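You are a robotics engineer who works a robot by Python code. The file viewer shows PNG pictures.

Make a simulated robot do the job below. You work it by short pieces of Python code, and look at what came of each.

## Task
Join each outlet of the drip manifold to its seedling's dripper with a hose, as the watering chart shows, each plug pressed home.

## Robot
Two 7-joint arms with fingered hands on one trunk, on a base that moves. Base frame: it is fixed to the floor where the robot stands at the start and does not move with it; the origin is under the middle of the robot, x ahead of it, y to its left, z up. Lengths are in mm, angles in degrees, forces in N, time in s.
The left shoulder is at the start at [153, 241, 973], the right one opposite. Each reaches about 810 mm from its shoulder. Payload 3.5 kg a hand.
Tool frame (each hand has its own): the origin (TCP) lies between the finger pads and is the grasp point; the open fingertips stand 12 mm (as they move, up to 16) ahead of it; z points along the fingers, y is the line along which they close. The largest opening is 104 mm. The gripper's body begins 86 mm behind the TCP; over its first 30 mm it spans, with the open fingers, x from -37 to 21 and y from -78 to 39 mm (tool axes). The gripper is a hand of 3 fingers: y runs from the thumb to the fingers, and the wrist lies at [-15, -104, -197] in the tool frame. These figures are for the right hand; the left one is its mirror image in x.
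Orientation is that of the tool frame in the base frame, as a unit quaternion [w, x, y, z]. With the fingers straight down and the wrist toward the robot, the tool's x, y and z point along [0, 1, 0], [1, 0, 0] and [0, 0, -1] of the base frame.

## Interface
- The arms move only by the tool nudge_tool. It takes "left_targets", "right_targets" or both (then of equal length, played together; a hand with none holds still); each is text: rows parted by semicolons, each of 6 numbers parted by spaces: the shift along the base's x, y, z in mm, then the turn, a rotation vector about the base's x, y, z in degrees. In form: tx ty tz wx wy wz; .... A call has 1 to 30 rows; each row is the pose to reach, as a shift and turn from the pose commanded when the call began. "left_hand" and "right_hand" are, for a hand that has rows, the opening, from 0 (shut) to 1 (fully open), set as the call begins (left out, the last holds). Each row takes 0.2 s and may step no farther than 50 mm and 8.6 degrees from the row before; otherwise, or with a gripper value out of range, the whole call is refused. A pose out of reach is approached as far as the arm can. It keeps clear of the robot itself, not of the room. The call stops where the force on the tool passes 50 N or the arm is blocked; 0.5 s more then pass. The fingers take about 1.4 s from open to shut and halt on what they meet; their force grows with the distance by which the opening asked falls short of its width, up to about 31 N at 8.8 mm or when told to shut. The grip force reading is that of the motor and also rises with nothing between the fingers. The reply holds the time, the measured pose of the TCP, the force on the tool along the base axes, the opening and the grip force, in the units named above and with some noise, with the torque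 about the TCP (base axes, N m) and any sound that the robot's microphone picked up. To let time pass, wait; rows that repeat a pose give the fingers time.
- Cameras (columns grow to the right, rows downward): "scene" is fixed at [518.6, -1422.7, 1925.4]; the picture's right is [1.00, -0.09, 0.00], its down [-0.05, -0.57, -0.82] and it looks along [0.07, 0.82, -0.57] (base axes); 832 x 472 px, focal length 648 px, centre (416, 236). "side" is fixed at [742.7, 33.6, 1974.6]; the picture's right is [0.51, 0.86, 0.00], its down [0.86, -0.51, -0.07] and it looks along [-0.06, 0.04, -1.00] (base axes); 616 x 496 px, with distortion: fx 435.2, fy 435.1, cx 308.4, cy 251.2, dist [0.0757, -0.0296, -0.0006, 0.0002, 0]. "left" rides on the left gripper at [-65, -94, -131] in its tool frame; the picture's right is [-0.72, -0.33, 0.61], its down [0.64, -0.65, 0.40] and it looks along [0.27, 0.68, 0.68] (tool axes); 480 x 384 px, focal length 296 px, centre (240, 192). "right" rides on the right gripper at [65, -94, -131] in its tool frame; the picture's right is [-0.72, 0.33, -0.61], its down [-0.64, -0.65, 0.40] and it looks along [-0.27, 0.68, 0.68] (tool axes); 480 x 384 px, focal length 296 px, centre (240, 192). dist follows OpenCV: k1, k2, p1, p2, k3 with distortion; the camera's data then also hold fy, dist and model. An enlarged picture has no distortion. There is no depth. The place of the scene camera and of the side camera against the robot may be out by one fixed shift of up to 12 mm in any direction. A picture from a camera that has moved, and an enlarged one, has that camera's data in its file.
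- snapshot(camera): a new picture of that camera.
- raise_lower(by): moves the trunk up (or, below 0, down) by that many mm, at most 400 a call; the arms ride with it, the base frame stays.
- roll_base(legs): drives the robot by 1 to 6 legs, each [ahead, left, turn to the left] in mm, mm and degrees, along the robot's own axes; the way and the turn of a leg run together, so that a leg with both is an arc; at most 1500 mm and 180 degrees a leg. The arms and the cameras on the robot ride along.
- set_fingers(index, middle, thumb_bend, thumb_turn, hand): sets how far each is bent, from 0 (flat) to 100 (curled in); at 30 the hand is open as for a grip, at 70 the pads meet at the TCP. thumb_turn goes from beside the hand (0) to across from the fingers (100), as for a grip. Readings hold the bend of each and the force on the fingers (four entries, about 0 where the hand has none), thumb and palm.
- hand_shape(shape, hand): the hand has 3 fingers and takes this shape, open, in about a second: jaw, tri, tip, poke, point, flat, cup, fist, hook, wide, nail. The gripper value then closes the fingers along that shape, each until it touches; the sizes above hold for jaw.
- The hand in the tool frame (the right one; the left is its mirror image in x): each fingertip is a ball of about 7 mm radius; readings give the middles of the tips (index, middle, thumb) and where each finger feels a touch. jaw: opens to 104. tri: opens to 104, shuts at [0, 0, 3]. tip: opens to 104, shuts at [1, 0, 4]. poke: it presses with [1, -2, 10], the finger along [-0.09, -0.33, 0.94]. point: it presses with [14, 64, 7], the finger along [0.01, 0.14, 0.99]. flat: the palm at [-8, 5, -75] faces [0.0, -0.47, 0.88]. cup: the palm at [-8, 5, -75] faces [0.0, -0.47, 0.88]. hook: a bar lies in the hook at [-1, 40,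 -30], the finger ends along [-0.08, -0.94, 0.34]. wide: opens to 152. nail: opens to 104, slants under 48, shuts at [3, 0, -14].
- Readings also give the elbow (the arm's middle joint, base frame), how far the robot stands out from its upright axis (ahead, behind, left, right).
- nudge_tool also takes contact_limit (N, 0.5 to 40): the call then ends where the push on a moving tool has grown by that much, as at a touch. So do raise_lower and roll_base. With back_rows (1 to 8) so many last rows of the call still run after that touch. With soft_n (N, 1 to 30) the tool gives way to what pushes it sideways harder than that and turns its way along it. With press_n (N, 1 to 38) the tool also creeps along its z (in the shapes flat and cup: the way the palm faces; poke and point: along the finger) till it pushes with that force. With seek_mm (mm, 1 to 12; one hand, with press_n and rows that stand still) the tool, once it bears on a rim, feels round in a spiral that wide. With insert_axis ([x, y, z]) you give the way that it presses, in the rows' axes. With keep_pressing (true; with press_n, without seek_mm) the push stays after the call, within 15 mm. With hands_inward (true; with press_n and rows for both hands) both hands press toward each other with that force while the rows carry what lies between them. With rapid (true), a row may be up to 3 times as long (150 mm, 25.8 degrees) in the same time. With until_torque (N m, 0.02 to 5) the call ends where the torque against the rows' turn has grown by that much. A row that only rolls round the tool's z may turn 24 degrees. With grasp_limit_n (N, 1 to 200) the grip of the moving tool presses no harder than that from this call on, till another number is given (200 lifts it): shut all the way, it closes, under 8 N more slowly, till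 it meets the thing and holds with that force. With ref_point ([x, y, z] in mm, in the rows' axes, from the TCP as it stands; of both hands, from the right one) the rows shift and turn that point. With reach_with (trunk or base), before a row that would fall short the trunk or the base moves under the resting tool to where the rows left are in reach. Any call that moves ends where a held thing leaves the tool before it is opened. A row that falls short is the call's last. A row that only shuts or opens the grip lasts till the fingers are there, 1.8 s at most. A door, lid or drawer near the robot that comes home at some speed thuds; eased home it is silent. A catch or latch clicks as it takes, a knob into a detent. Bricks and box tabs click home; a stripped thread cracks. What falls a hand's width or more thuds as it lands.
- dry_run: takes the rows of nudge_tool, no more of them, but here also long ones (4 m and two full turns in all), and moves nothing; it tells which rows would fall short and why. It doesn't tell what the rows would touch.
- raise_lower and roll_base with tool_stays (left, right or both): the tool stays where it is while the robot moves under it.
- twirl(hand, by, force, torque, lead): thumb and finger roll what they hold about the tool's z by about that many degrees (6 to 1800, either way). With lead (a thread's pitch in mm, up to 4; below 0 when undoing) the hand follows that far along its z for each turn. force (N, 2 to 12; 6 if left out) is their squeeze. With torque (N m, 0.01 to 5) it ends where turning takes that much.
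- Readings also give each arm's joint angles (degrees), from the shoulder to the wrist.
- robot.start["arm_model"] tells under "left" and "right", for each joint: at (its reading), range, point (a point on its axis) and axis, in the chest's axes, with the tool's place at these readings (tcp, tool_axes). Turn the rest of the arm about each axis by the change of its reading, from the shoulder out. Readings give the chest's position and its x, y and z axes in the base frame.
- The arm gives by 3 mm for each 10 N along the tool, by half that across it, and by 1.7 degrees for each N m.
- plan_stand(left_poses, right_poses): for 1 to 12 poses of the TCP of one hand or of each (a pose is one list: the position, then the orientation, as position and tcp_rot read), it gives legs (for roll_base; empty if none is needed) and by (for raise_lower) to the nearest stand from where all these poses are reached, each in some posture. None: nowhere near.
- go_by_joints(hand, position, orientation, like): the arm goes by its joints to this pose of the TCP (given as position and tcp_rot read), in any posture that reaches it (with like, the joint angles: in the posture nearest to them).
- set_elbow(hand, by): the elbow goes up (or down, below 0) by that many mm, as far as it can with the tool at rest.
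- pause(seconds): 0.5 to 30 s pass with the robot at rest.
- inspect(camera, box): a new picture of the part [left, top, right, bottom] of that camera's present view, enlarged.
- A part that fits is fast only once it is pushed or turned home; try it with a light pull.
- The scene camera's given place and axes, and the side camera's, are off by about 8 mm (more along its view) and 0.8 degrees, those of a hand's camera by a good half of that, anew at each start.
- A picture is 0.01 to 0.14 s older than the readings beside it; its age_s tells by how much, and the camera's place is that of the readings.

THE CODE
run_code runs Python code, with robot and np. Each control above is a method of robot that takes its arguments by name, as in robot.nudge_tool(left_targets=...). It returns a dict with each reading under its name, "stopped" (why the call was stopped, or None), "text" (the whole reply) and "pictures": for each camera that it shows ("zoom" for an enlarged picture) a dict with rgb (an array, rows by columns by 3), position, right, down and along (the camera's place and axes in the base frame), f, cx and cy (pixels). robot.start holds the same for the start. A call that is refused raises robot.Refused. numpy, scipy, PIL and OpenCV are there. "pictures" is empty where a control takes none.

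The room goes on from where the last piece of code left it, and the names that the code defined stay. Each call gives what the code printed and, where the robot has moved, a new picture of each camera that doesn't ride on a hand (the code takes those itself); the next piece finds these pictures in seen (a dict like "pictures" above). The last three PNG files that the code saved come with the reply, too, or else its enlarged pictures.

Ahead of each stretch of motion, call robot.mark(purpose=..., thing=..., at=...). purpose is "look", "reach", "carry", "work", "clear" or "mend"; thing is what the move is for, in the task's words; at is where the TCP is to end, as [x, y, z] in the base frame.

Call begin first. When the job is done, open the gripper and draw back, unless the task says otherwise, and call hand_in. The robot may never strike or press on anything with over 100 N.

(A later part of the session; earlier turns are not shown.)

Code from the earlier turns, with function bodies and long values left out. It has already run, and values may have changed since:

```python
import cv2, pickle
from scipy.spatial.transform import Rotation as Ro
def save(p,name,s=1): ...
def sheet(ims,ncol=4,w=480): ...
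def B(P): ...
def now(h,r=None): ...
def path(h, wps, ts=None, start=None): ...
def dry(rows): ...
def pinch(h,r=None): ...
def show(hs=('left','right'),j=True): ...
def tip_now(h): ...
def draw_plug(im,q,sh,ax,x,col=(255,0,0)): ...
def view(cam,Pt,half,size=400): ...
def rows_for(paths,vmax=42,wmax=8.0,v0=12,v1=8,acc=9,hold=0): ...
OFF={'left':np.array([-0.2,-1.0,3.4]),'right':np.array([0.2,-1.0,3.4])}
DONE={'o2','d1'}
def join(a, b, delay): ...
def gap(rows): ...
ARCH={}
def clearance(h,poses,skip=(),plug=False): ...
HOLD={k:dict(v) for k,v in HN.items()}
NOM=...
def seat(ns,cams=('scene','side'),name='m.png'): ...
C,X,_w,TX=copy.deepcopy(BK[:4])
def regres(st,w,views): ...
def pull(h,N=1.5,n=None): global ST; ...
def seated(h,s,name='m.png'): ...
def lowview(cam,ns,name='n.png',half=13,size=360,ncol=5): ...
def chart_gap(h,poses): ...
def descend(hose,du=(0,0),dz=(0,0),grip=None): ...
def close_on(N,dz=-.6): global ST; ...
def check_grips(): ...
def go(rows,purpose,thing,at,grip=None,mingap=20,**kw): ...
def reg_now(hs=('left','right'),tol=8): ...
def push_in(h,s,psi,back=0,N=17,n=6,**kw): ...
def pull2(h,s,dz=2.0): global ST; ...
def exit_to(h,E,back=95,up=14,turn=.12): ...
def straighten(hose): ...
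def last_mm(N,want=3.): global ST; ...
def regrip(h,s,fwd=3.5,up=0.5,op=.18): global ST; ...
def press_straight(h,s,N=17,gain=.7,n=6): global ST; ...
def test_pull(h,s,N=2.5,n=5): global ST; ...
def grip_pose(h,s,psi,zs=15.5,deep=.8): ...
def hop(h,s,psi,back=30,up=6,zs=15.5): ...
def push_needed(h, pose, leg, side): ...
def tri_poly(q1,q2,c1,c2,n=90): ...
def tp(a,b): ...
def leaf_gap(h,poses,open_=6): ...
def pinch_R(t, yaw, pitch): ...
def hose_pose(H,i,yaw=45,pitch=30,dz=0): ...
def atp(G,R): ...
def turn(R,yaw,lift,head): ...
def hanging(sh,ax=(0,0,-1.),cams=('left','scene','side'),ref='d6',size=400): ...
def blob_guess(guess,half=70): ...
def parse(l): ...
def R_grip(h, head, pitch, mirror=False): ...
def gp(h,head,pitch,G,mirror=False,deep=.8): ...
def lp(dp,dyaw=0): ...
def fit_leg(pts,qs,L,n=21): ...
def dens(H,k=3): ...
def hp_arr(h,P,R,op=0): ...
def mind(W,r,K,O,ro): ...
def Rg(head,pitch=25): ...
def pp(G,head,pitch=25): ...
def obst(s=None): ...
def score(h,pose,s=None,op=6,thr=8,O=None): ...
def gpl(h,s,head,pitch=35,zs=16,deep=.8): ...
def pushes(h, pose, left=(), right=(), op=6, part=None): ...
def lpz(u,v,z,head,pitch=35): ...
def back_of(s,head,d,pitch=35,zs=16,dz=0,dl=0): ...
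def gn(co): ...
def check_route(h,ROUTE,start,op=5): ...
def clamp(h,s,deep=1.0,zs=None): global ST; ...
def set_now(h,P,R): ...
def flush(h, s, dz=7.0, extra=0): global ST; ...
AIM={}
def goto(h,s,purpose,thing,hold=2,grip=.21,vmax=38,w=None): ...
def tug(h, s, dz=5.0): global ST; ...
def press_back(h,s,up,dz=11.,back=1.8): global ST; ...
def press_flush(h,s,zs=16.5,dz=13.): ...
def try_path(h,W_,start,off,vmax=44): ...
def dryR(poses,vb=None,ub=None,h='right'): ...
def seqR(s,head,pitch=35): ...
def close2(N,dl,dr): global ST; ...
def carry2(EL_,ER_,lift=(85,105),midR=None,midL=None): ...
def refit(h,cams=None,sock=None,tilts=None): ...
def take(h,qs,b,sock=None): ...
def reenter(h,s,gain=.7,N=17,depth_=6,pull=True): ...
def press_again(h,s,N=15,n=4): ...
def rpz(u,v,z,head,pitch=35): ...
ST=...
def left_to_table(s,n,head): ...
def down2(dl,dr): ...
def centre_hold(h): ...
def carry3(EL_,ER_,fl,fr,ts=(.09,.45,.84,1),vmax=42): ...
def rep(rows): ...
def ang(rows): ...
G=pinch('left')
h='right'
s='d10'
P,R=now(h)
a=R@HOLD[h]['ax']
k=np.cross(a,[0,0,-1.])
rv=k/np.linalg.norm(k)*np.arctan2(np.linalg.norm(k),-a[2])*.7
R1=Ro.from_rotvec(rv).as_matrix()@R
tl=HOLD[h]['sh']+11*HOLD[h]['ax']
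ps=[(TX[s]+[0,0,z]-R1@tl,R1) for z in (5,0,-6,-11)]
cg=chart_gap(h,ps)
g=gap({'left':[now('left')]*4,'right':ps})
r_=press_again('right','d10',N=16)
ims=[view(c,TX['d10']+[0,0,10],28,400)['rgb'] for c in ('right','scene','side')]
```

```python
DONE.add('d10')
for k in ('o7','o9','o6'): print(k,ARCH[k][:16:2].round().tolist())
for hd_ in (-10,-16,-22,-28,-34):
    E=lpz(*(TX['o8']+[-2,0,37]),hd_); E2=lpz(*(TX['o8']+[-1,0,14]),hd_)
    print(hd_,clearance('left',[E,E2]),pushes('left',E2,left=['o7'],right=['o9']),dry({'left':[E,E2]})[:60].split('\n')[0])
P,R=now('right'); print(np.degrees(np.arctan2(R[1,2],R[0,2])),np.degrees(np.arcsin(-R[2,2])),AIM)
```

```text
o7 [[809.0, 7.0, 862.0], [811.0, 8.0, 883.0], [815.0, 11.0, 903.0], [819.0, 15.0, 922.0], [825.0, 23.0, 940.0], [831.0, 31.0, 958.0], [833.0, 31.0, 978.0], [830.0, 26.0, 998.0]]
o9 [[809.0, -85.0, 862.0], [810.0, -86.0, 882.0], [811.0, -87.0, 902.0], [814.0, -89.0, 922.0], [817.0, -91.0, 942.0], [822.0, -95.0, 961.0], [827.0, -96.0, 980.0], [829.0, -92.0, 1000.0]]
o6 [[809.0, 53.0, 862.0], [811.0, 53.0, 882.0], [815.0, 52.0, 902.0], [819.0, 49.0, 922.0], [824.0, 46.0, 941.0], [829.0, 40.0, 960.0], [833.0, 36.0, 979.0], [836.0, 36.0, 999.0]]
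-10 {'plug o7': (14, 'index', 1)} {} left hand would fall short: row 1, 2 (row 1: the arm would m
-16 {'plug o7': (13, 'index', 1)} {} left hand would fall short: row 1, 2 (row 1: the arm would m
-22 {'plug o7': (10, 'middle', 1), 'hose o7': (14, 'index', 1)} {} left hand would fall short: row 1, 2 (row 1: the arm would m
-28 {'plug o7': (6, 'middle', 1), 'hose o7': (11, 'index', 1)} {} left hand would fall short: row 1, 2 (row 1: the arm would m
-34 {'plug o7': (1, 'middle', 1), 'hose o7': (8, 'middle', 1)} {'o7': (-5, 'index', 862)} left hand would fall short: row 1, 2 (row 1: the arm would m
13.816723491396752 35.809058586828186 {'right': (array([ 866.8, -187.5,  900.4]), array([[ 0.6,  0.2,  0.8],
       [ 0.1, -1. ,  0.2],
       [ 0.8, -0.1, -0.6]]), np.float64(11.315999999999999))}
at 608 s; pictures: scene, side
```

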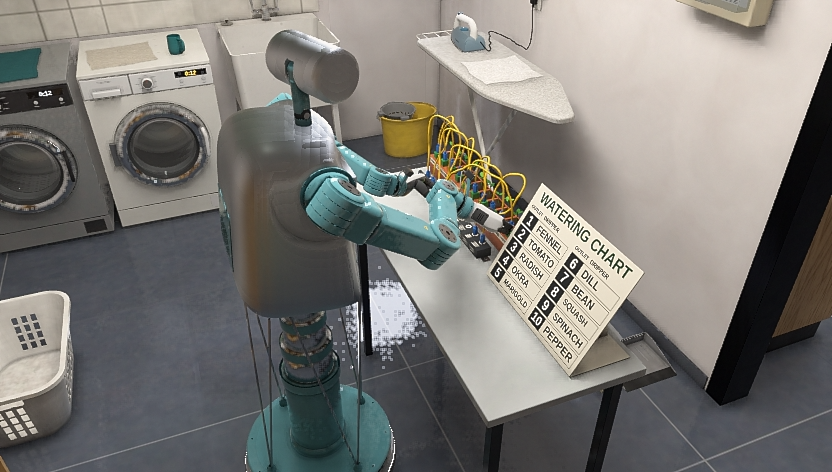

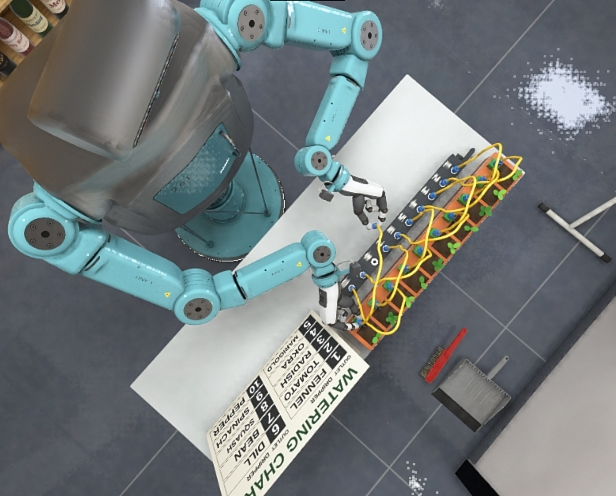

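```python
ST_keep={k:ST[k] for k in ('right_position','right_tcp_rot')}
Pa,Ra,dz=AIM['right']; set_now('right',Pa,Ra)
P0=Pa+[0,0,dz-1.5]
hd=Ra[:,2]*[1,1,0]; hd/=np.linalg.norm(hd)
wR=[(P0-hd*22+[0,1.5,4],Ra),rpz(812,-192,926,15.5),rpz(770,-208,932,18),rpz(715,-262,935,24)]
rr=rows_for({'right':path('right',wR,start=(P0,Ra))},vmax=34,v0=7,v1=5,acc=6.5); rr['right']=[(P0,Ra)]*2+rr['right']
HL=-19
wL=[lpz(762,-12,897,-26),lpz(788,-32,875,HL),lpz(*(TX['o8']+[-1.5,0,36]),HL)]
rl=rows_for({'left':path('left',wL)},vmax=24,v0=6,v1=3,acc=6)
for delay in (6,7,8):
    rows=join(rr,rl,delay); print(delay,len(rows['left']),gap(rows))
rows=join(rr,rl,7)
print(chart_gap('right',rows['right']),clearance('right',rows['right'],skip=('d10',)),clearance('left',rows['left'],plug=True)); print(dry(rows)[:500])
print([ (P+R@OFF['right']).round().tolist() for P,R in rows['right']])
```

```text
6 13 [32, 32, 30, 27, 25, 40, 57, 60, 60, 60, 70, 69, 69]
7 14 [32, 32, 30, 27, 25, 40, 70, 77, 81, 77, 70, 70, 69, 69]
8 15 [32, 32, 30, 27, 25, 40, 70, 88, 96, 96, 87, 70, 70, 69, 69]
(10, 'middle', 2) {'hose o10': (-6, 'thumb', 1)} {}
every row is in reach
left fingertips at the last pose, as now bent (base frame): [[783.0, 215.0, 866.0], [725.0, 200.0, 894.0], [780.0, 191.0, 864.0]]
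right fingertips at the last pose, as now bent (base frame): [[765.0, -46.0, 934.0], [714.0, -73.0, 963.0], [749.0, -31.0, 933.0]]
[[869.0, -186.0, 908.0], [869.0, -186.0, 908.0], [859.0, -188.0, 910.0], [843.0, -190.0, 914.0], [822.0, -191.0, 923.0], [794.0, -197.0, 929.0], [765.0, -211.0, 932.0], [743.0, -228.0, 934.0], [728.0, -243.0, 935.0], [720.0, -255.0, 935.0], [715.0, -262.0, 935.0], [715.0, -262.0, 935.0], [715.0, -262.0, 935.0], [715.0, -262.0, 935.0]]
at 608 s; pictures: scene, side
```

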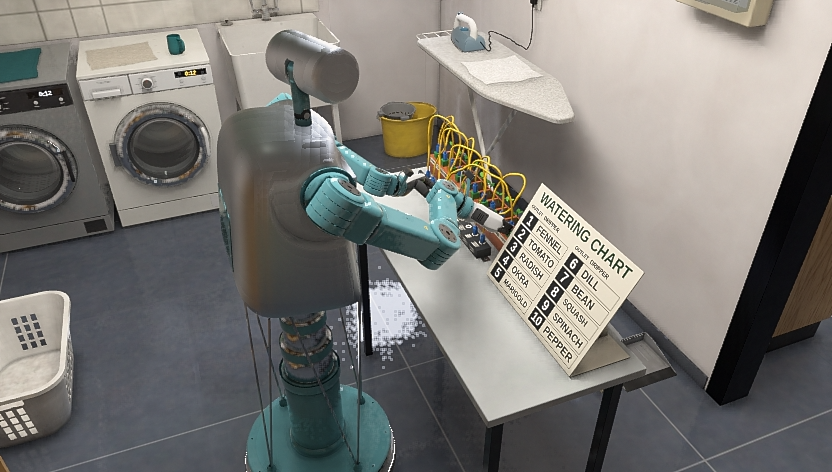

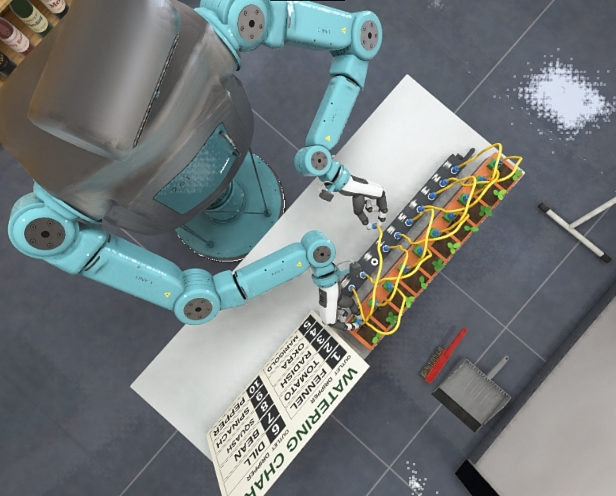

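```python
AIM.pop('right')
ok=go(rows,'carry','plug for outlet 8',rows['left'][-1][0],grip={'right':.2})
if ok:
    print(ST.get('heard'),ST['left_finger forces'])
    try: reg_now(['left'])
    except Exception as e: print(e)
    HOLD['left']=dict(NOM['left']); HOLD['left']['sh']=HOLD['left']['sh']-1.5*HOLD['left']['ax']
    qs,best=refit('left',['left','side','scene'],tilts=((0,0),(10,0),(-10,0),(0,8),(0,-8)))
    b=min(best,key=lambda b:b[0]); take('left',qs,b); print('tip',tip_now('left')-TX['o8'])
```

```text
t 611.2 stopped None {}
  l pinch [810.7 -38.1 866.5] F [0.7 0.3 0.3] w 8.2 g 14.5 tips [[-1.4, 10.5, 4.8], [1.4, -13.9, 3.7]] q [36, 20, -66, 96, -28, -89, 154]
  r pinch [ 714.7 -262.7  932.3] F [ 0.5  0.6 -0.1] w 22.1 g 0.0 tips [[0.4, 18.1, 4.2], [-0.7, -19.4, 2.7]] q [22, 17, -60, 122, -42, -100, 136]
None [13.1, 0.1, 0.0, 0.0, 13.3, 0.0]
left []
(0, 0) cost 53 rivals [(13, 2.1), (13, 2.1)] axis [0.3 1.5] sh-G [ -0.4  -0.1 -15.4] offs [-0.5  0.1 -0.1  0.1  0.5 -0.3]
(10, 0) cost 54 rivals [(12, 2.1), (12, 2.1)] axis [0.3 1.5] sh-G [ -0.4  -0.1 -15.4] offs [-0.5  0.1 -0.1  0.1  0.5 -0.3]
(-10, 0) cost 53 rivals [(13, 2.1), (13, 2.1)] axis [0.3 1.5] sh-G [ -0.4  -0.1 -15.4] offs [-0.5  0.1 -0.1  0.1  0.5 -0.3]
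(0, 8) cost 54 rivals [(12, 2.1), (12, 2.1)] axis [0.3 1.5] sh-G [ -0.4  -0.1 -15.4] offs [-0.5  0.1 -0.1  0.1  0.5 -0.3]
(0, -8) cost 53 rivals [(13, 2.1), (13, 2.1)] axis [0.3 1.5] sh-G [ -0.4  -0.1 -15.4] offs [-0.5  0.1 -0.1  0.1  0.5 -0.3]
left grip: from shoulder 15.9 plug ahead of tips 0.0 w 8.2
index [  1.6  12.8 -16.2] touch [  0.8   9.3 -16.4] thumb [ -0.9 -11.6 -14.5] touch [ -0.3  -6.2 -15.7] hex x dir deg from ahead 27.44551455092261
tip [ 1.1  1.  10. ]
at 612 s; pictures: scene, side, m.png
```

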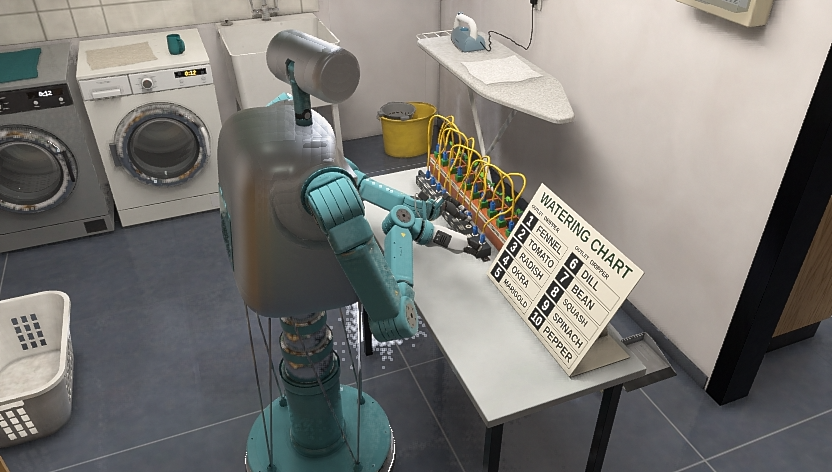

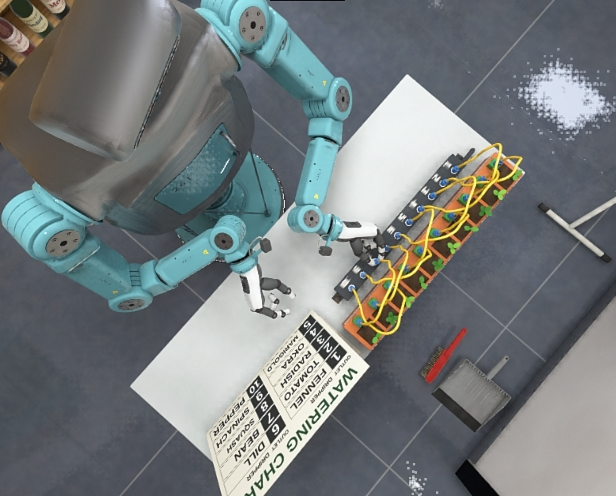

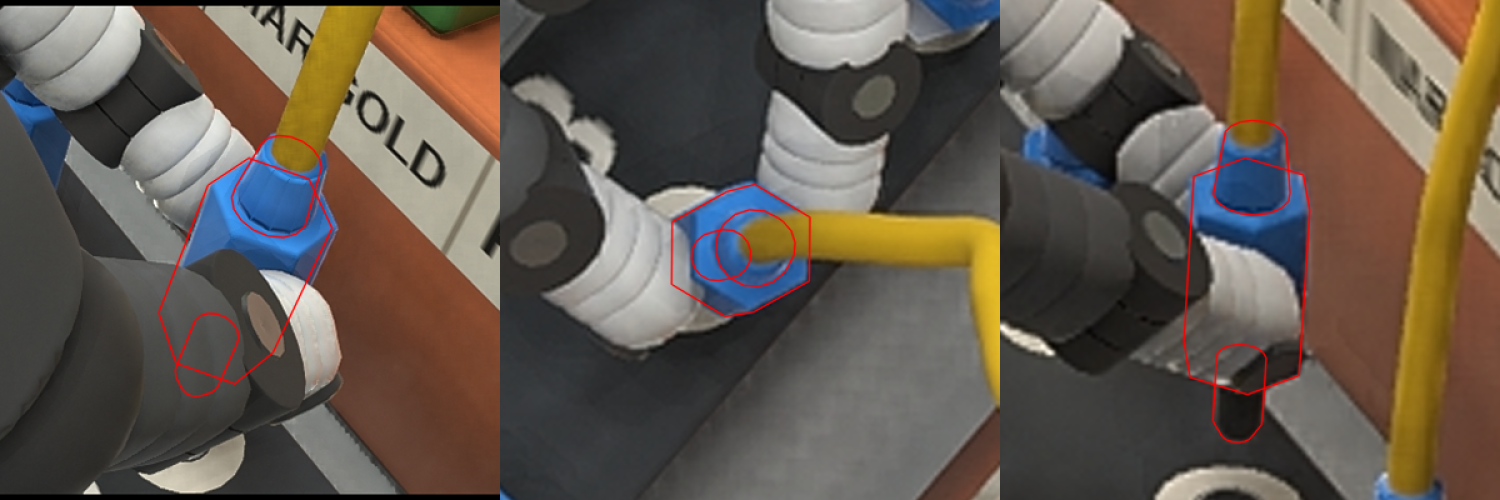

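```python
ok=reenter('left','o8'); print(ok, ST.get('heard'))
```

```text
t 613.4 stopped None {}
  l pinch [808.6 -39.9 852.8] F [-0.7 -0.8  2.2] w 8.3 g 26.4 tips [[-1.4, 10.5, 4.8], [-0.1, -12.2, 2.7]]
tip [-1.4 -2.1 -4.7] None
press: None 615.0 heard snap
tip [ -1.3  -1.4 -13.4] F [-1.2  1.  14.9] 7.2 30.8
pull: moved [-1.2 -0.2  4.2] F [ 0.7 -1.6 -5.3] mean [0.82, -1.01, -1.46] None None
True None
at 616 s; pictures: scene, side
```

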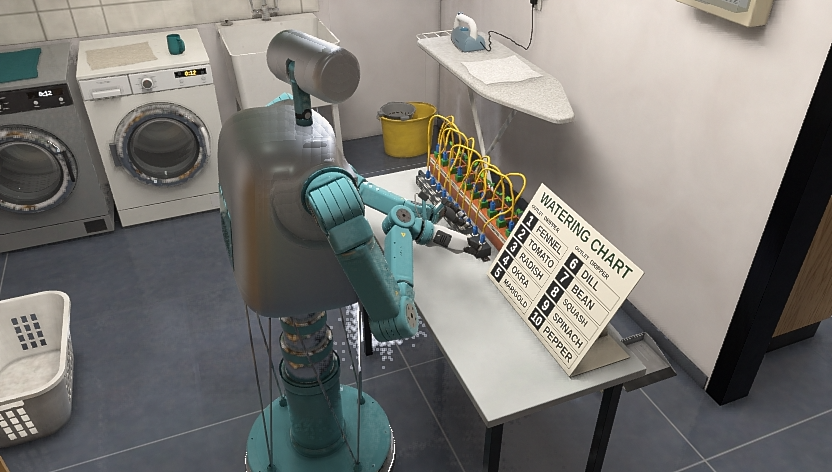

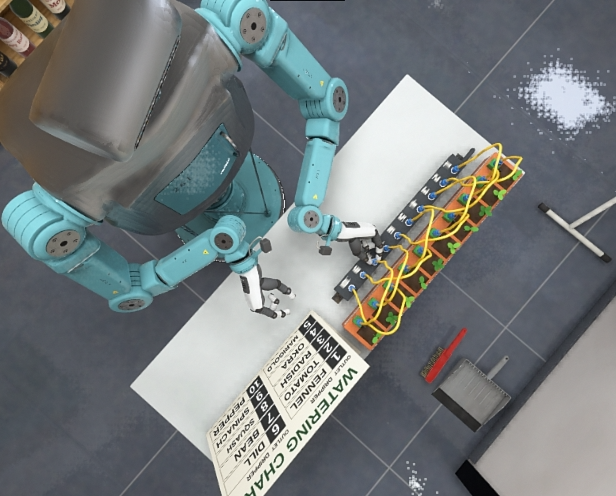

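```python
r_=press_again('left','o8',N=16); print(r_, ST.get('heard'))
DONE.add('o8')
seat(['o8','d10','o10','o9','d9'],cams=('scene','side','right'))
```

```text
press: None 617.3 heard None
moved [ 0.3  0.5 -3.8] F [-3.5  1.3 14.5] w 5.4 30.8 [28.3, 0.1, 0.1, 0.1, 29.2, 0.1]
True None
  cost 43 rivals [(1, 1.1), (1, 1.1)]
o8 views 2 shoulder [ 0.   0.2 -0.4] tip [  0.1   0.5 -11.4] axis deg [0.7 1.3] hex dir 5.632568179143682 sd [0.3 0.5 0.6 0.6 0.4 1. ]
  cost 42 rivals []
d10 views 3 shoulder [-0.1 -0.2 -0.4] tip [ -0.2  -0.2 -11.4] axis deg [-0.2  0.2] hex dir 54.81514404784107 sd [0.3 0.3 0.4 0.2 0.3 0.6]
  cost 37 rivals [(6, 2.2), (6, 2.2)]
o10 views 2 shoulder [0.5 0.6 0.6] tip [  0.5   1.5 -10.4] axis deg [0.1 4.5] hex dir 12.69598182179169 sd [0.3 0.4 0.6 0.5 0.3 1. ]
  cost 36 rivals [(44, 4.5), (44, 4.5)]
o9 views 2 shoulder [0.1 0.1 0.6] tip [  0.1   0.1 -10.4] axis deg [-0.1  0.1] hex dir 5.729953802160206 sd [0.3 0.4 0.6 0.5 0.3 0.7]
  cost 46 rivals [(9, 1.0), (9, 1.0)]
d9 views 2 shoulder [0.1 0.1 0.8] tip [ -0.1  -0.1 -10.2] axis deg [-1.5 -0.9] hex dir 50.8813713314156 sd [0.3 0.4 0.6 0.4 0.4 1.1]
at 617 s; pictures: scene, side, m.png
```

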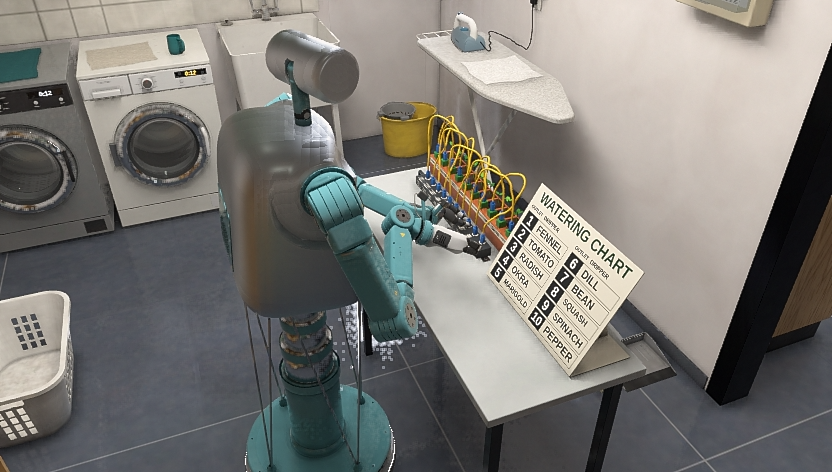

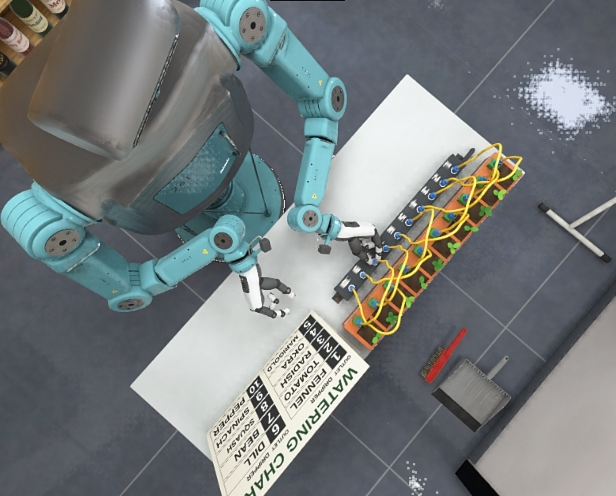

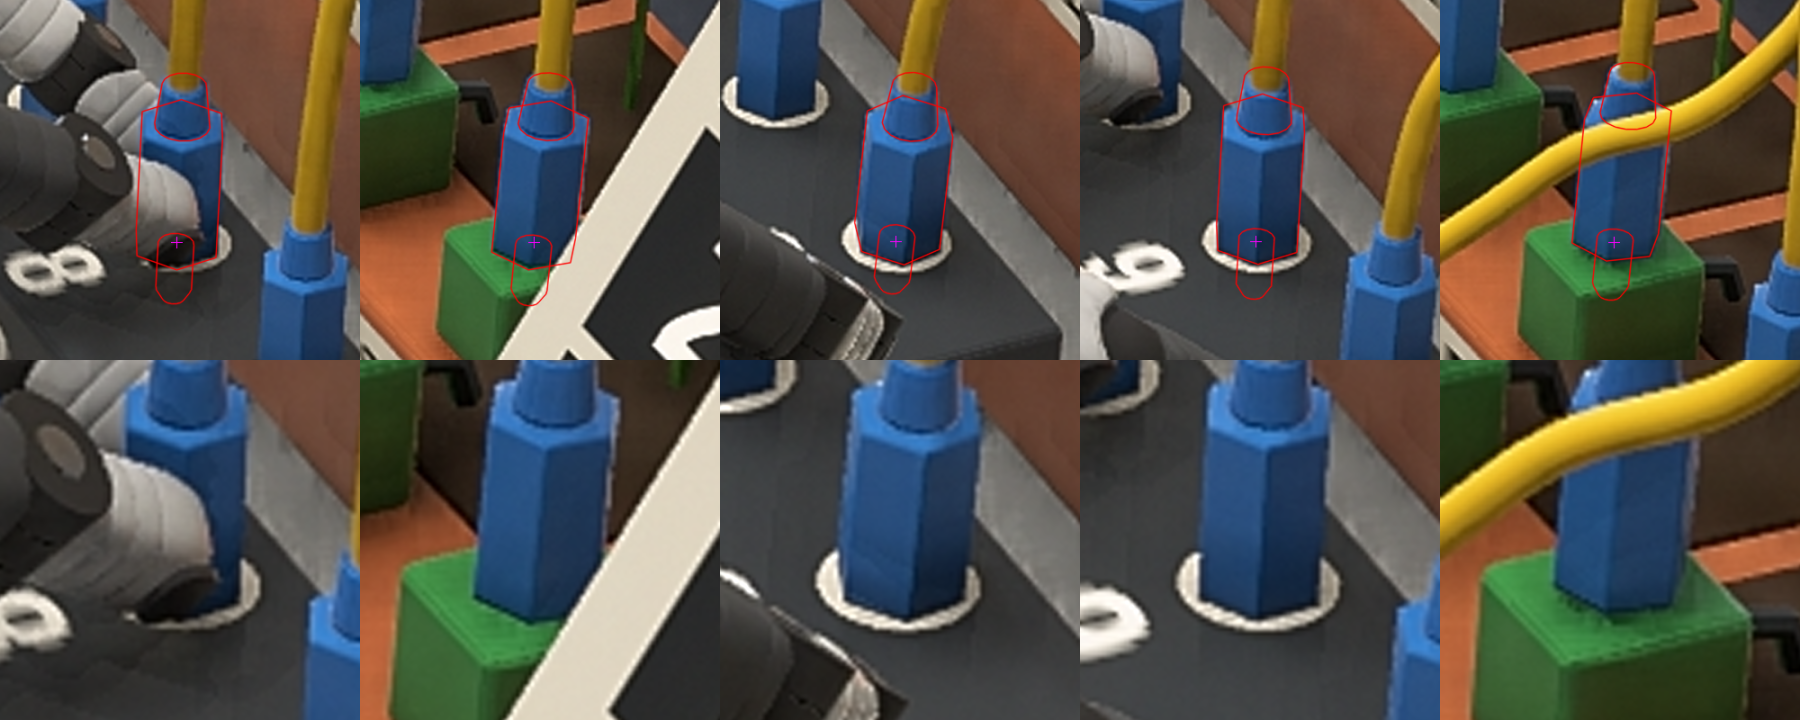

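```python
w=[back_of('o8',HL,22,dz=1),lpz(755,-16,868,-22),lpz(712,12,893,-28)]
ok=goto('left',None,'clear','plug in outlet 8',w=w,vmax=34); print(ok,ST.get('heard'))
seat(['o6','o7','o8','o9','o10'],name='a.png')
seat(['d6','d7','d8','d9','d10'],name='b.png')
```

```text
t 619.7 stopped None {}
  l pinch [712.8  14.7 891.1] F [ 0.9 -0.4  0.6] w 22.6 g 0.1 tips [[-0.1, 18.1, 4.1], [0.5, -19.2, 3.2]] q [25, 42, -67, 125, -31, -88, 154]
  r pinch [ 714.3 -262.6  932.7] F [ 0.1 -0.1  0.1] w 22.1 g 0.1 tips [[0.4, 18.1, 4.2], [-0.7, -19.4, 2.7]] q [21, 17, -60, 122, -42, -100, 136]
True None
  cost 41 rivals [(6, 1.4), (6, 1.4)]
o6 views 2 shoulder [-0.1  0.2  0.9] tip [ -0.3   0.7 -10.1] axis deg [-1.4  2.4] hex dir 56.104152122119814 sd [0.3 0.5 0.6 0.5 0.4 0.9]
  cost 37 rivals []
o7 views 2 shoulder [0.2 0.1 0.6] tip [  0.1  -0.  -10.4] axis deg [-0.6 -0.8] hex dir 58.566866638775174 sd [0.3 0.5 0.6 0.5 0.3 0.7]
  cost 37 rivals [(77, 5.2), (77, 5.1)]
o8 views 2 shoulder [0.4 0.6 0.4] tip [  0.7   0.6 -10.6] axis deg [1.1 0.4] hex dir 7.606520001358762 sd [0.3 0.5 0.6 0.5 0.3 0.8]
  cost 37 rivals [(43, 4.5), (43, 4.5)]
o9 views 2 shoulder [0.1 0.1 0.5] tip [  0.    0.1 -10.5] axis deg [-0.1  0.1] hex dir 5.9462905514344335 sd [0.3 0.4 0.6 0.5 0.4 0.8]
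  cost 36 rivals [(8, 2.1), (8, 2.1)]
o10 views 2 shoulder [0.5 0.7 0.5] tip [  0.6   1.7 -10.5] axis deg [0.1 4.8] hex dir 11.903276786028627 sd [0.3 0.4 0.6 0.4 0.3 0.9]
  cost 47 rivals []
d6 views 2 shoulder [-0.1  0.   0.6] tip [  0.3   0.2 -10.4] axis deg [2.  0.7] hex dir 22.732115411077842 sd [0.3 0.5 0.6 0.6 0.5 1.4]
  cost 59 rivals []
d7 views 2 shoulder [-0.4 -0.8  0.5] tip [ -0.6  -1.3 -10.5] axis deg [-1.  -2.8] hex dir 26.04659595038759 sd [0.3 0.7 0.7 2.2 1.3 2.4]
  cost 40 rivals []
d8 views 2 shoulder [-0.  -0.3  0.5] tip [ -0.1  -0.4 -10.5] axis deg [-0.3 -0.6] hex dir 55.3721428987009 sd [0.3 0.5 0.6 0.5 0.3 0.8]
  cost 45 rivals [(11, 1.1), (11, 1.1)]
d9 views 2 shoulder [0.1 0.1 0.7] tip [ -0.2  -0.  -10.3] axis deg [-1.5 -0.9] hex dir 50.83027652700234 sd [0.3 0.4 0.6 0.4 0.3 1.1]
  cost 28 rivals [(105, 3.8), (281, 4.7)]
d10 views 2 shoulder [-0.   0.3 -0.2] tip [ -0.1   0.3 -11.2] axis deg [-0.4  0.1] hex dir 54.652709773113855 sd [0.3 0.4 0.6 0.3 0.3 0.7]
at 620 s; pictures: scene, side, a.png, b.png
```

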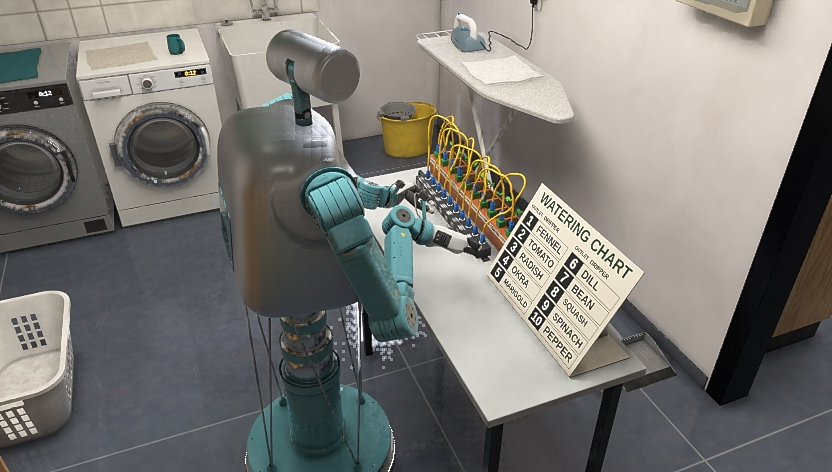

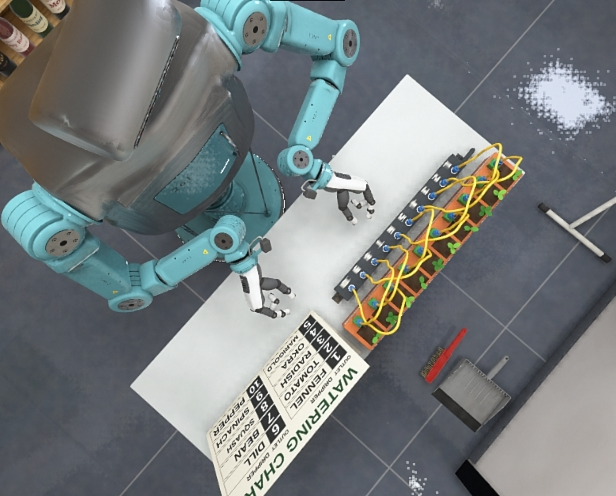

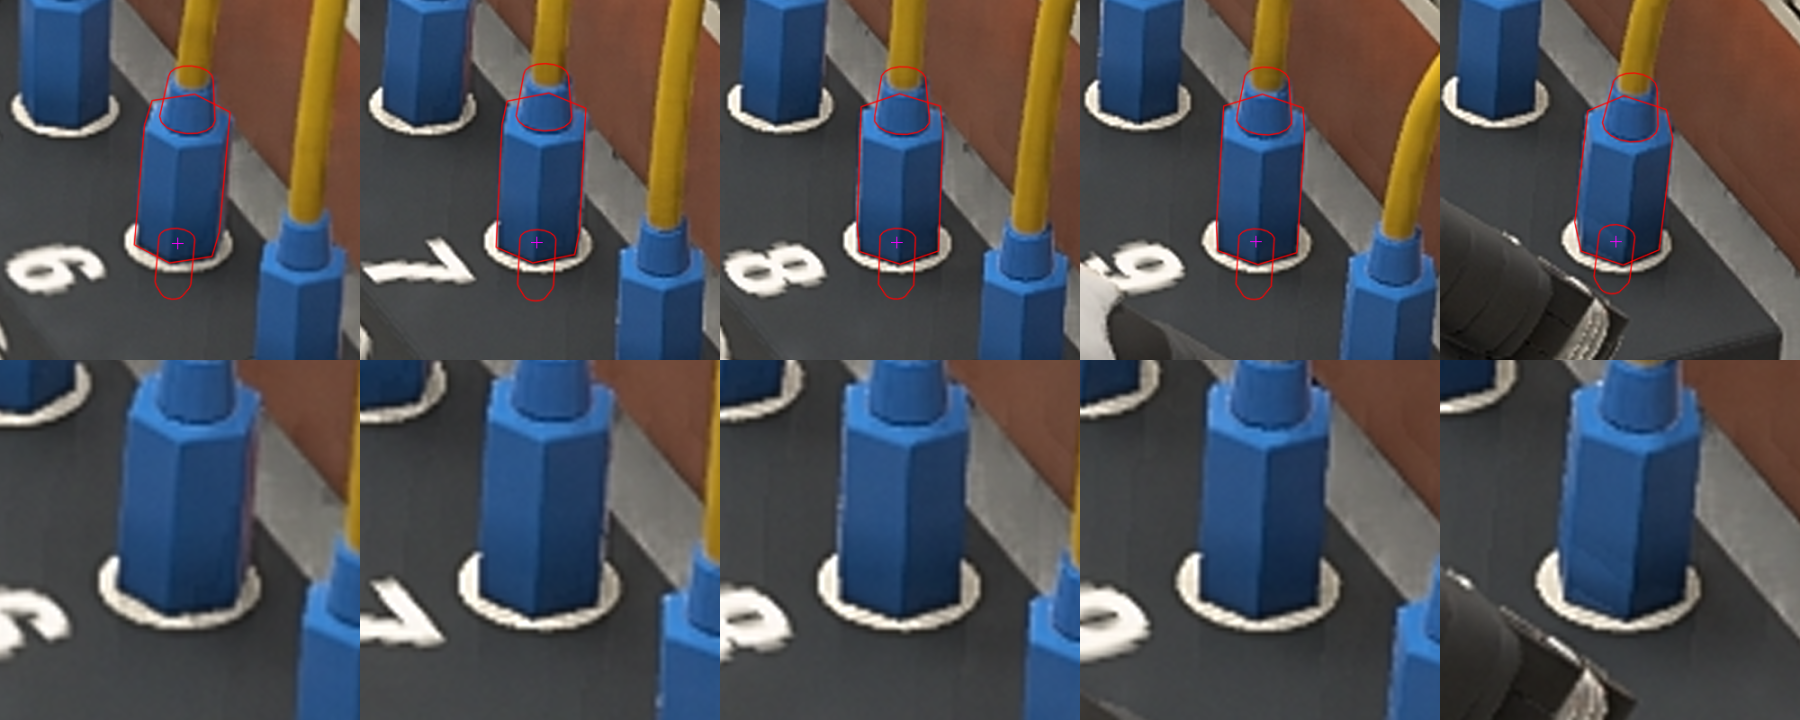

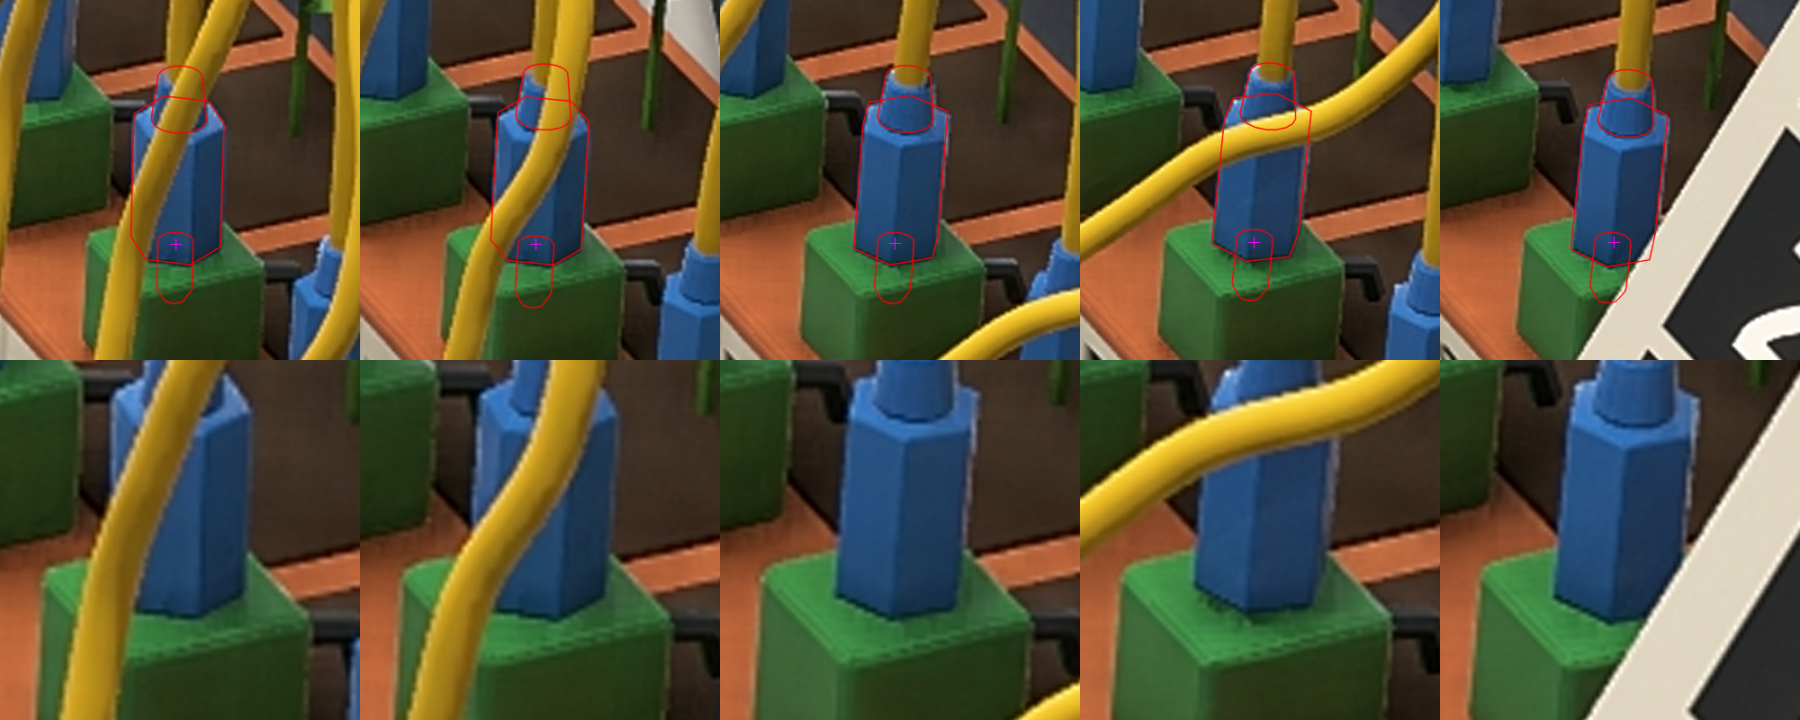

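```python
seat(['o1','o2','o3','o4','o5'],name='a.png')
seat(['d1','d2','d3','d4','d5'],name='b.png')
q1=view('side',np.array([850,190,930.]),200,900); q2=view('side',np.array([850,-50,930.]),200,900)
save(sheet([q1['rgb'],q2['rgb']],2,900),'c.png')
```

```text
cost 42 rivals [(18, 1.8), (18, 1.8)]
o1 views 2 shoulder [-0.2 -0.   1. ] tip [ -0.2  -0.1 -10. ] axis deg [ 0.1 -0.2] hex dir 56.64942539051096 sd [0.3 0.6 0.7 0.5 0.3 1.3]
  cost 38 rivals [(25, 1.2), (25, 1.2)]
o2 views 2 shoulder [-0.   0.1  0.6] tip [  0.   -0.1 -10.4] axis deg [ 0.3 -0.9] hex dir 57.1566237178095 sd [0.3 0.6 0.7 0.5 0.3 1.2]
  cost 35 rivals []
o3 views 2 shoulder [-0.1  0.2  0.6] tip [ -0.1   0.1 -10.4] axis deg [ 0.2 -0.5] hex dir 59.833031348578324 sd [0.3 0.5 0.6 0.5 0.3 0.9]
  cost 32 rivals []
o4 views 2 shoulder [-0.1  0.4  0.5] tip [ -0.1   0.4 -10.5] axis deg [-0.2 -0. ] hex dir 0.35467930292604705 sd [0.3 0.5 0.6 0.6 0.3 0.8]
  cost 35 rivals []
o5 views 2 shoulder [-0.1  0.4  0.4] tip [ -0.1   0.1 -10.6] axis deg [ 0.2 -1.3] hex dir 27.402789292563703 sd [0.3 0.5 0.6 0.6 0.3 1.3]
  cost 46 rivals []
d1 views 2 shoulder [-0.2  0.1  1. ] tip [ -0.2   0.6 -10. ] axis deg [0.2 2.8] hex dir 50.06962975591598 sd [0.3 0.6 0.7 0.6 0.3 1.5]
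  cost 37 rivals [(3, 0.9), (3, 0.9)]
d2 views 2 shoulder [-0.2  0.   0.5] tip [  0.1   0.6 -10.5] axis deg [1.6 2.7] hex dir 9.6992119677734 sd [0.3 0.6 0.6 0.6 0.3 0.9]
  cost 44 rivals []
d3 views 2 shoulder [0.2 0.  0.5] tip [  0.4   0.3 -10.5] axis deg [1.  1.6] hex dir 5.048452409700289 sd [0.3 0.6 0.7 0.5 0.3 1. ]
  cost 38 rivals [(8, 1.9), (8, 1.9)]
d4 views 2 shoulder [-0.   0.1  0.7] tip [ -0.1   0.5 -10.3] axis deg [-0.3  2.2] hex dir 15.657519556944251 sd [0.3 0.5 0.6 0.5 0.3 1. ]
  cost 47 rivals [(20, 1.3), (20, 1.3)]
d5 views 2 shoulder [0.  0.3 0.4] tip [ -0.2   0.4 -10.6] axis deg [-0.9  0.6] hex dir 48.31215546716785 sd [0.3 0.5 0.6 0.5 0.4 1. ]
at 620 s; pictures: a.png, b.png, c.png
```

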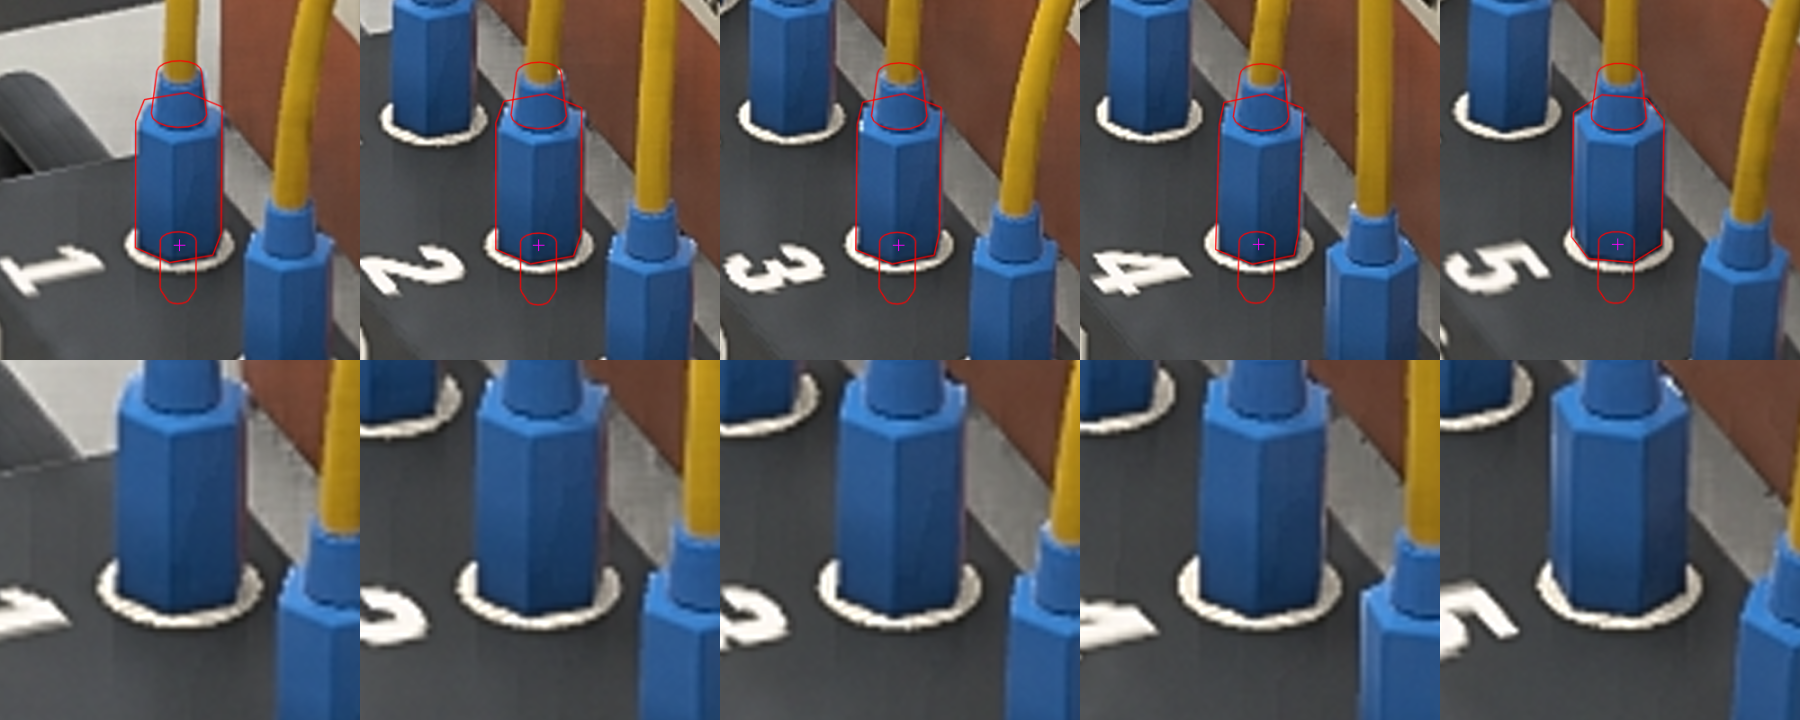

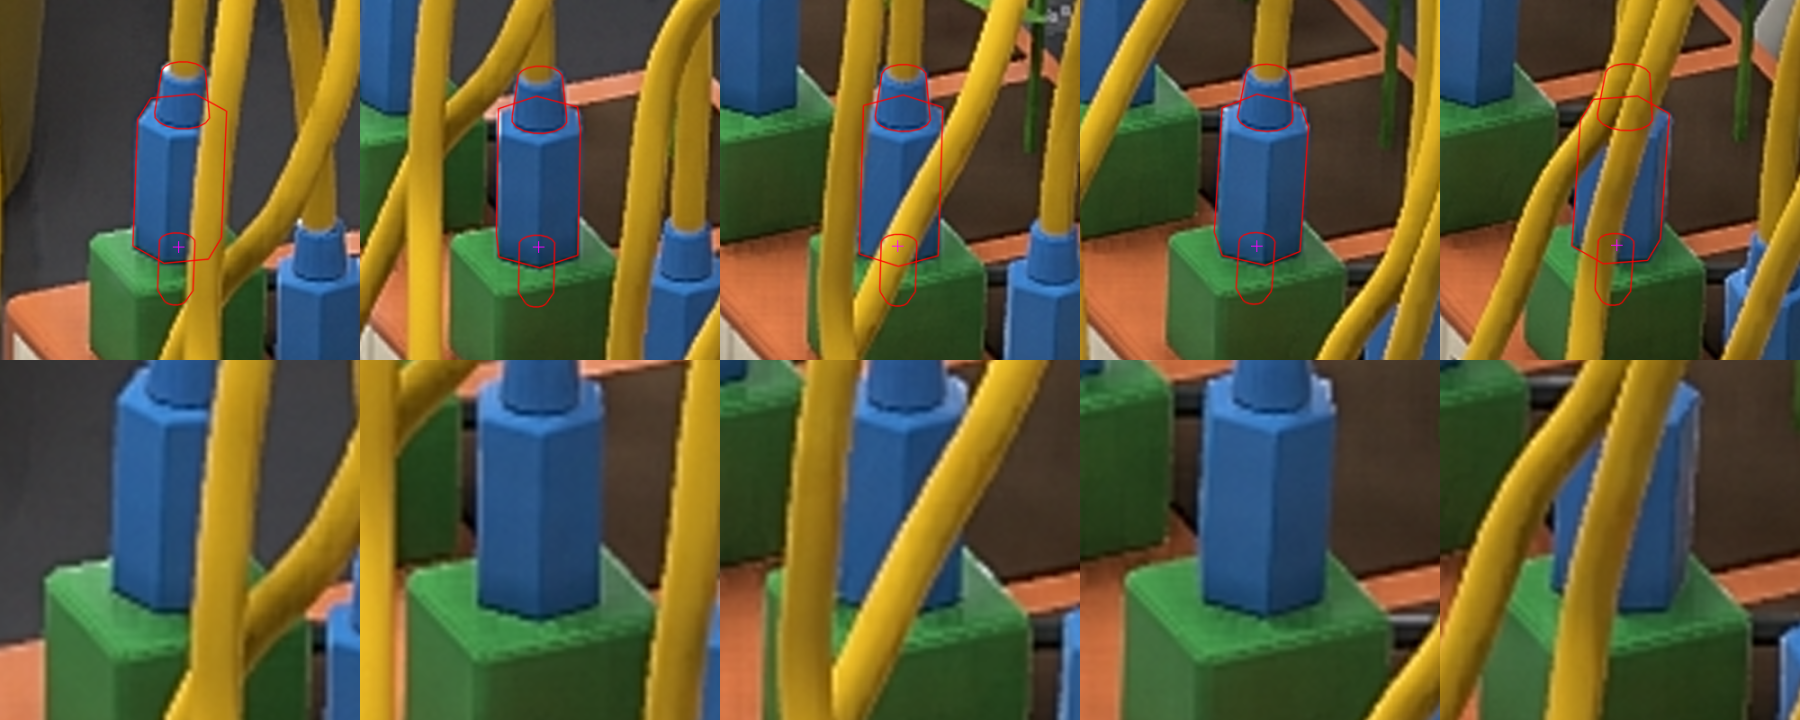

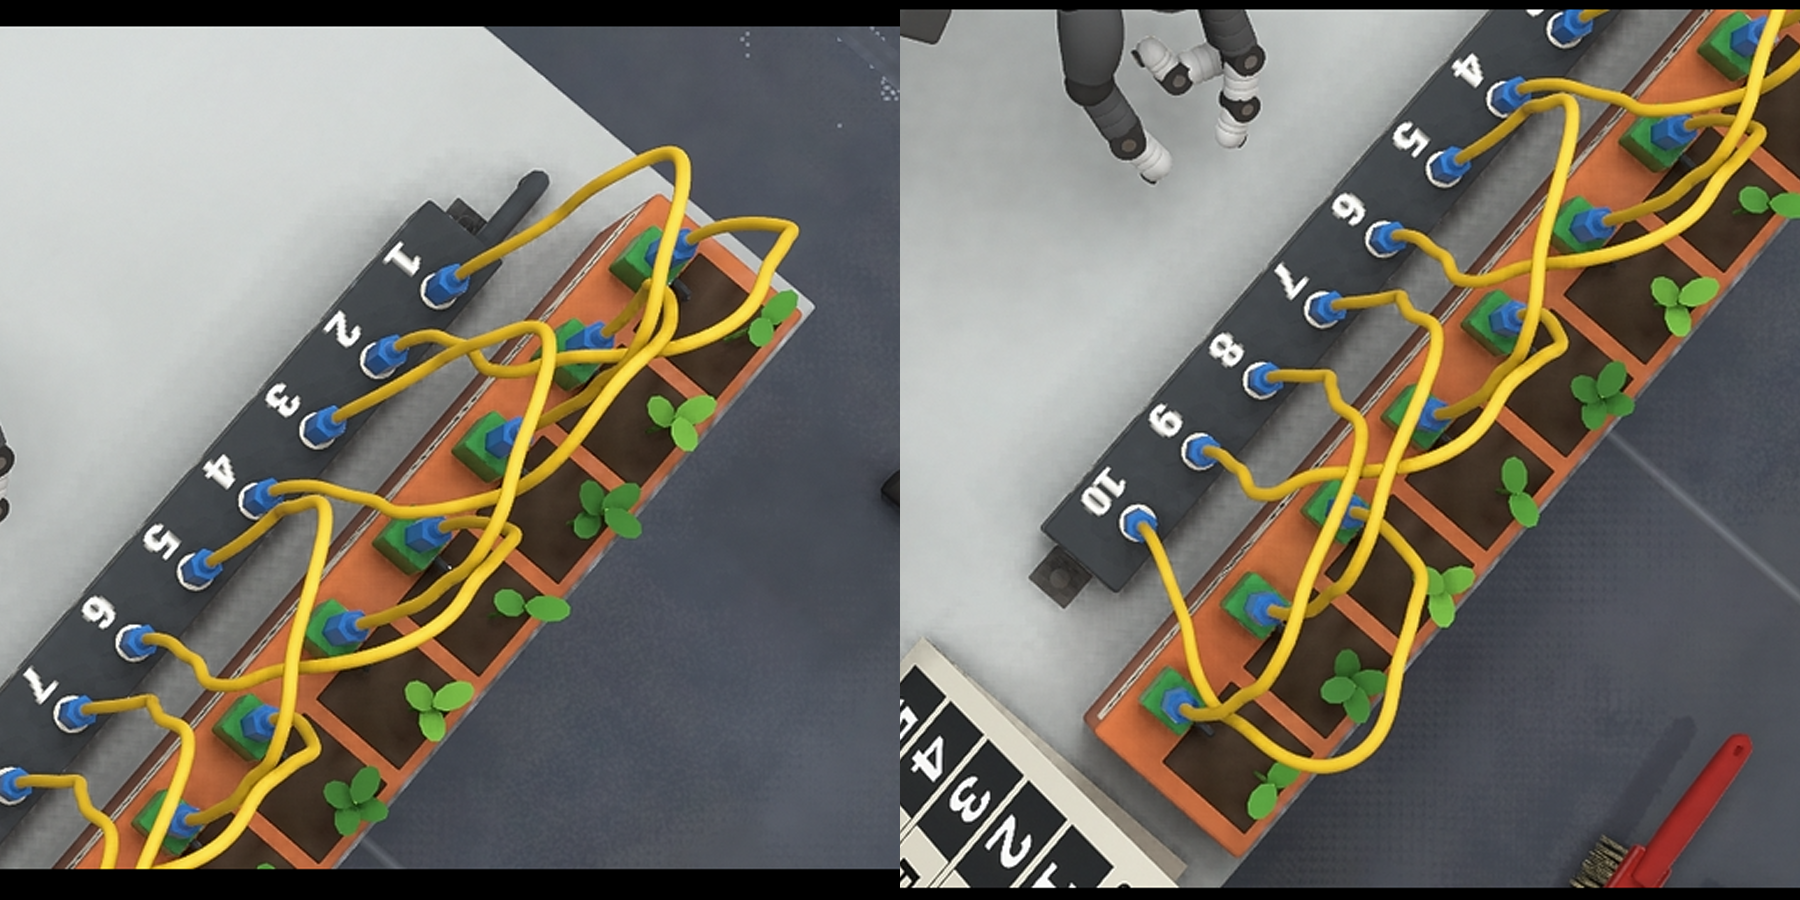

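```python
done=False
for EL3,ER3 in [(lpz(665,55,915,-30,42),rpz(672,-300,945,24,44)),(lpz(680,50,905,-30,40),rpz(690,-290,935,24,42))]:
    r=rows_for({'left':path('left',[EL3]),'right':path('right',[ER3])},vmax=16,v0=6,v1=4,acc=4)
    tx=dry(r); print(len(r['left']),tx[:300],min(gap(r)),chart_gap('right',r['right']))
    if 'every row' in tx:
        done=go(r,'clear','hands clear of the hoses',ER3[0],grip={'left':1,'right':1}); break
print(done,ST['left_grip_width'],ST['right_grip_width'],ST.get('heard'))
```

```text
7 every row is in reach
left fingertips at the last pose, as now bent (base frame): [[619.0, 265.0, 916.0], [571.0, 251.0, 943.0], [611.0, 229.0, 916.0]]
right fingertips at the last pose, as now bent (base frame): [[741.0, -102.0, 946.0], [694.0, -112.0, 974.0], [717.0, -74.0, 945.0]] 125 (104, 'index', 0)
t 621.5 stopped None {}
  l pinch [662.   56.4 917.8] F [-0.   0.3  0.4] w 91.3 g 0.0 tips [[-0.4, 57.7, 1.8], [-0.1, -58.9, 2.4]] q [22, 54, -65, 140, -23, -94, 149]
  r pinch [ 671.2 -300.6  945.7] F [ 0.4 -0.7 -1.2] w 91.8 g 0.1 tips [[-0.1, 57.9, 2.2], [0.3, -58.8, 0.3]] q [11, 16, -51, 134, -43, -104, 117]
True 91.3 91.8 None
at 623 s; pictures: scene, side
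```

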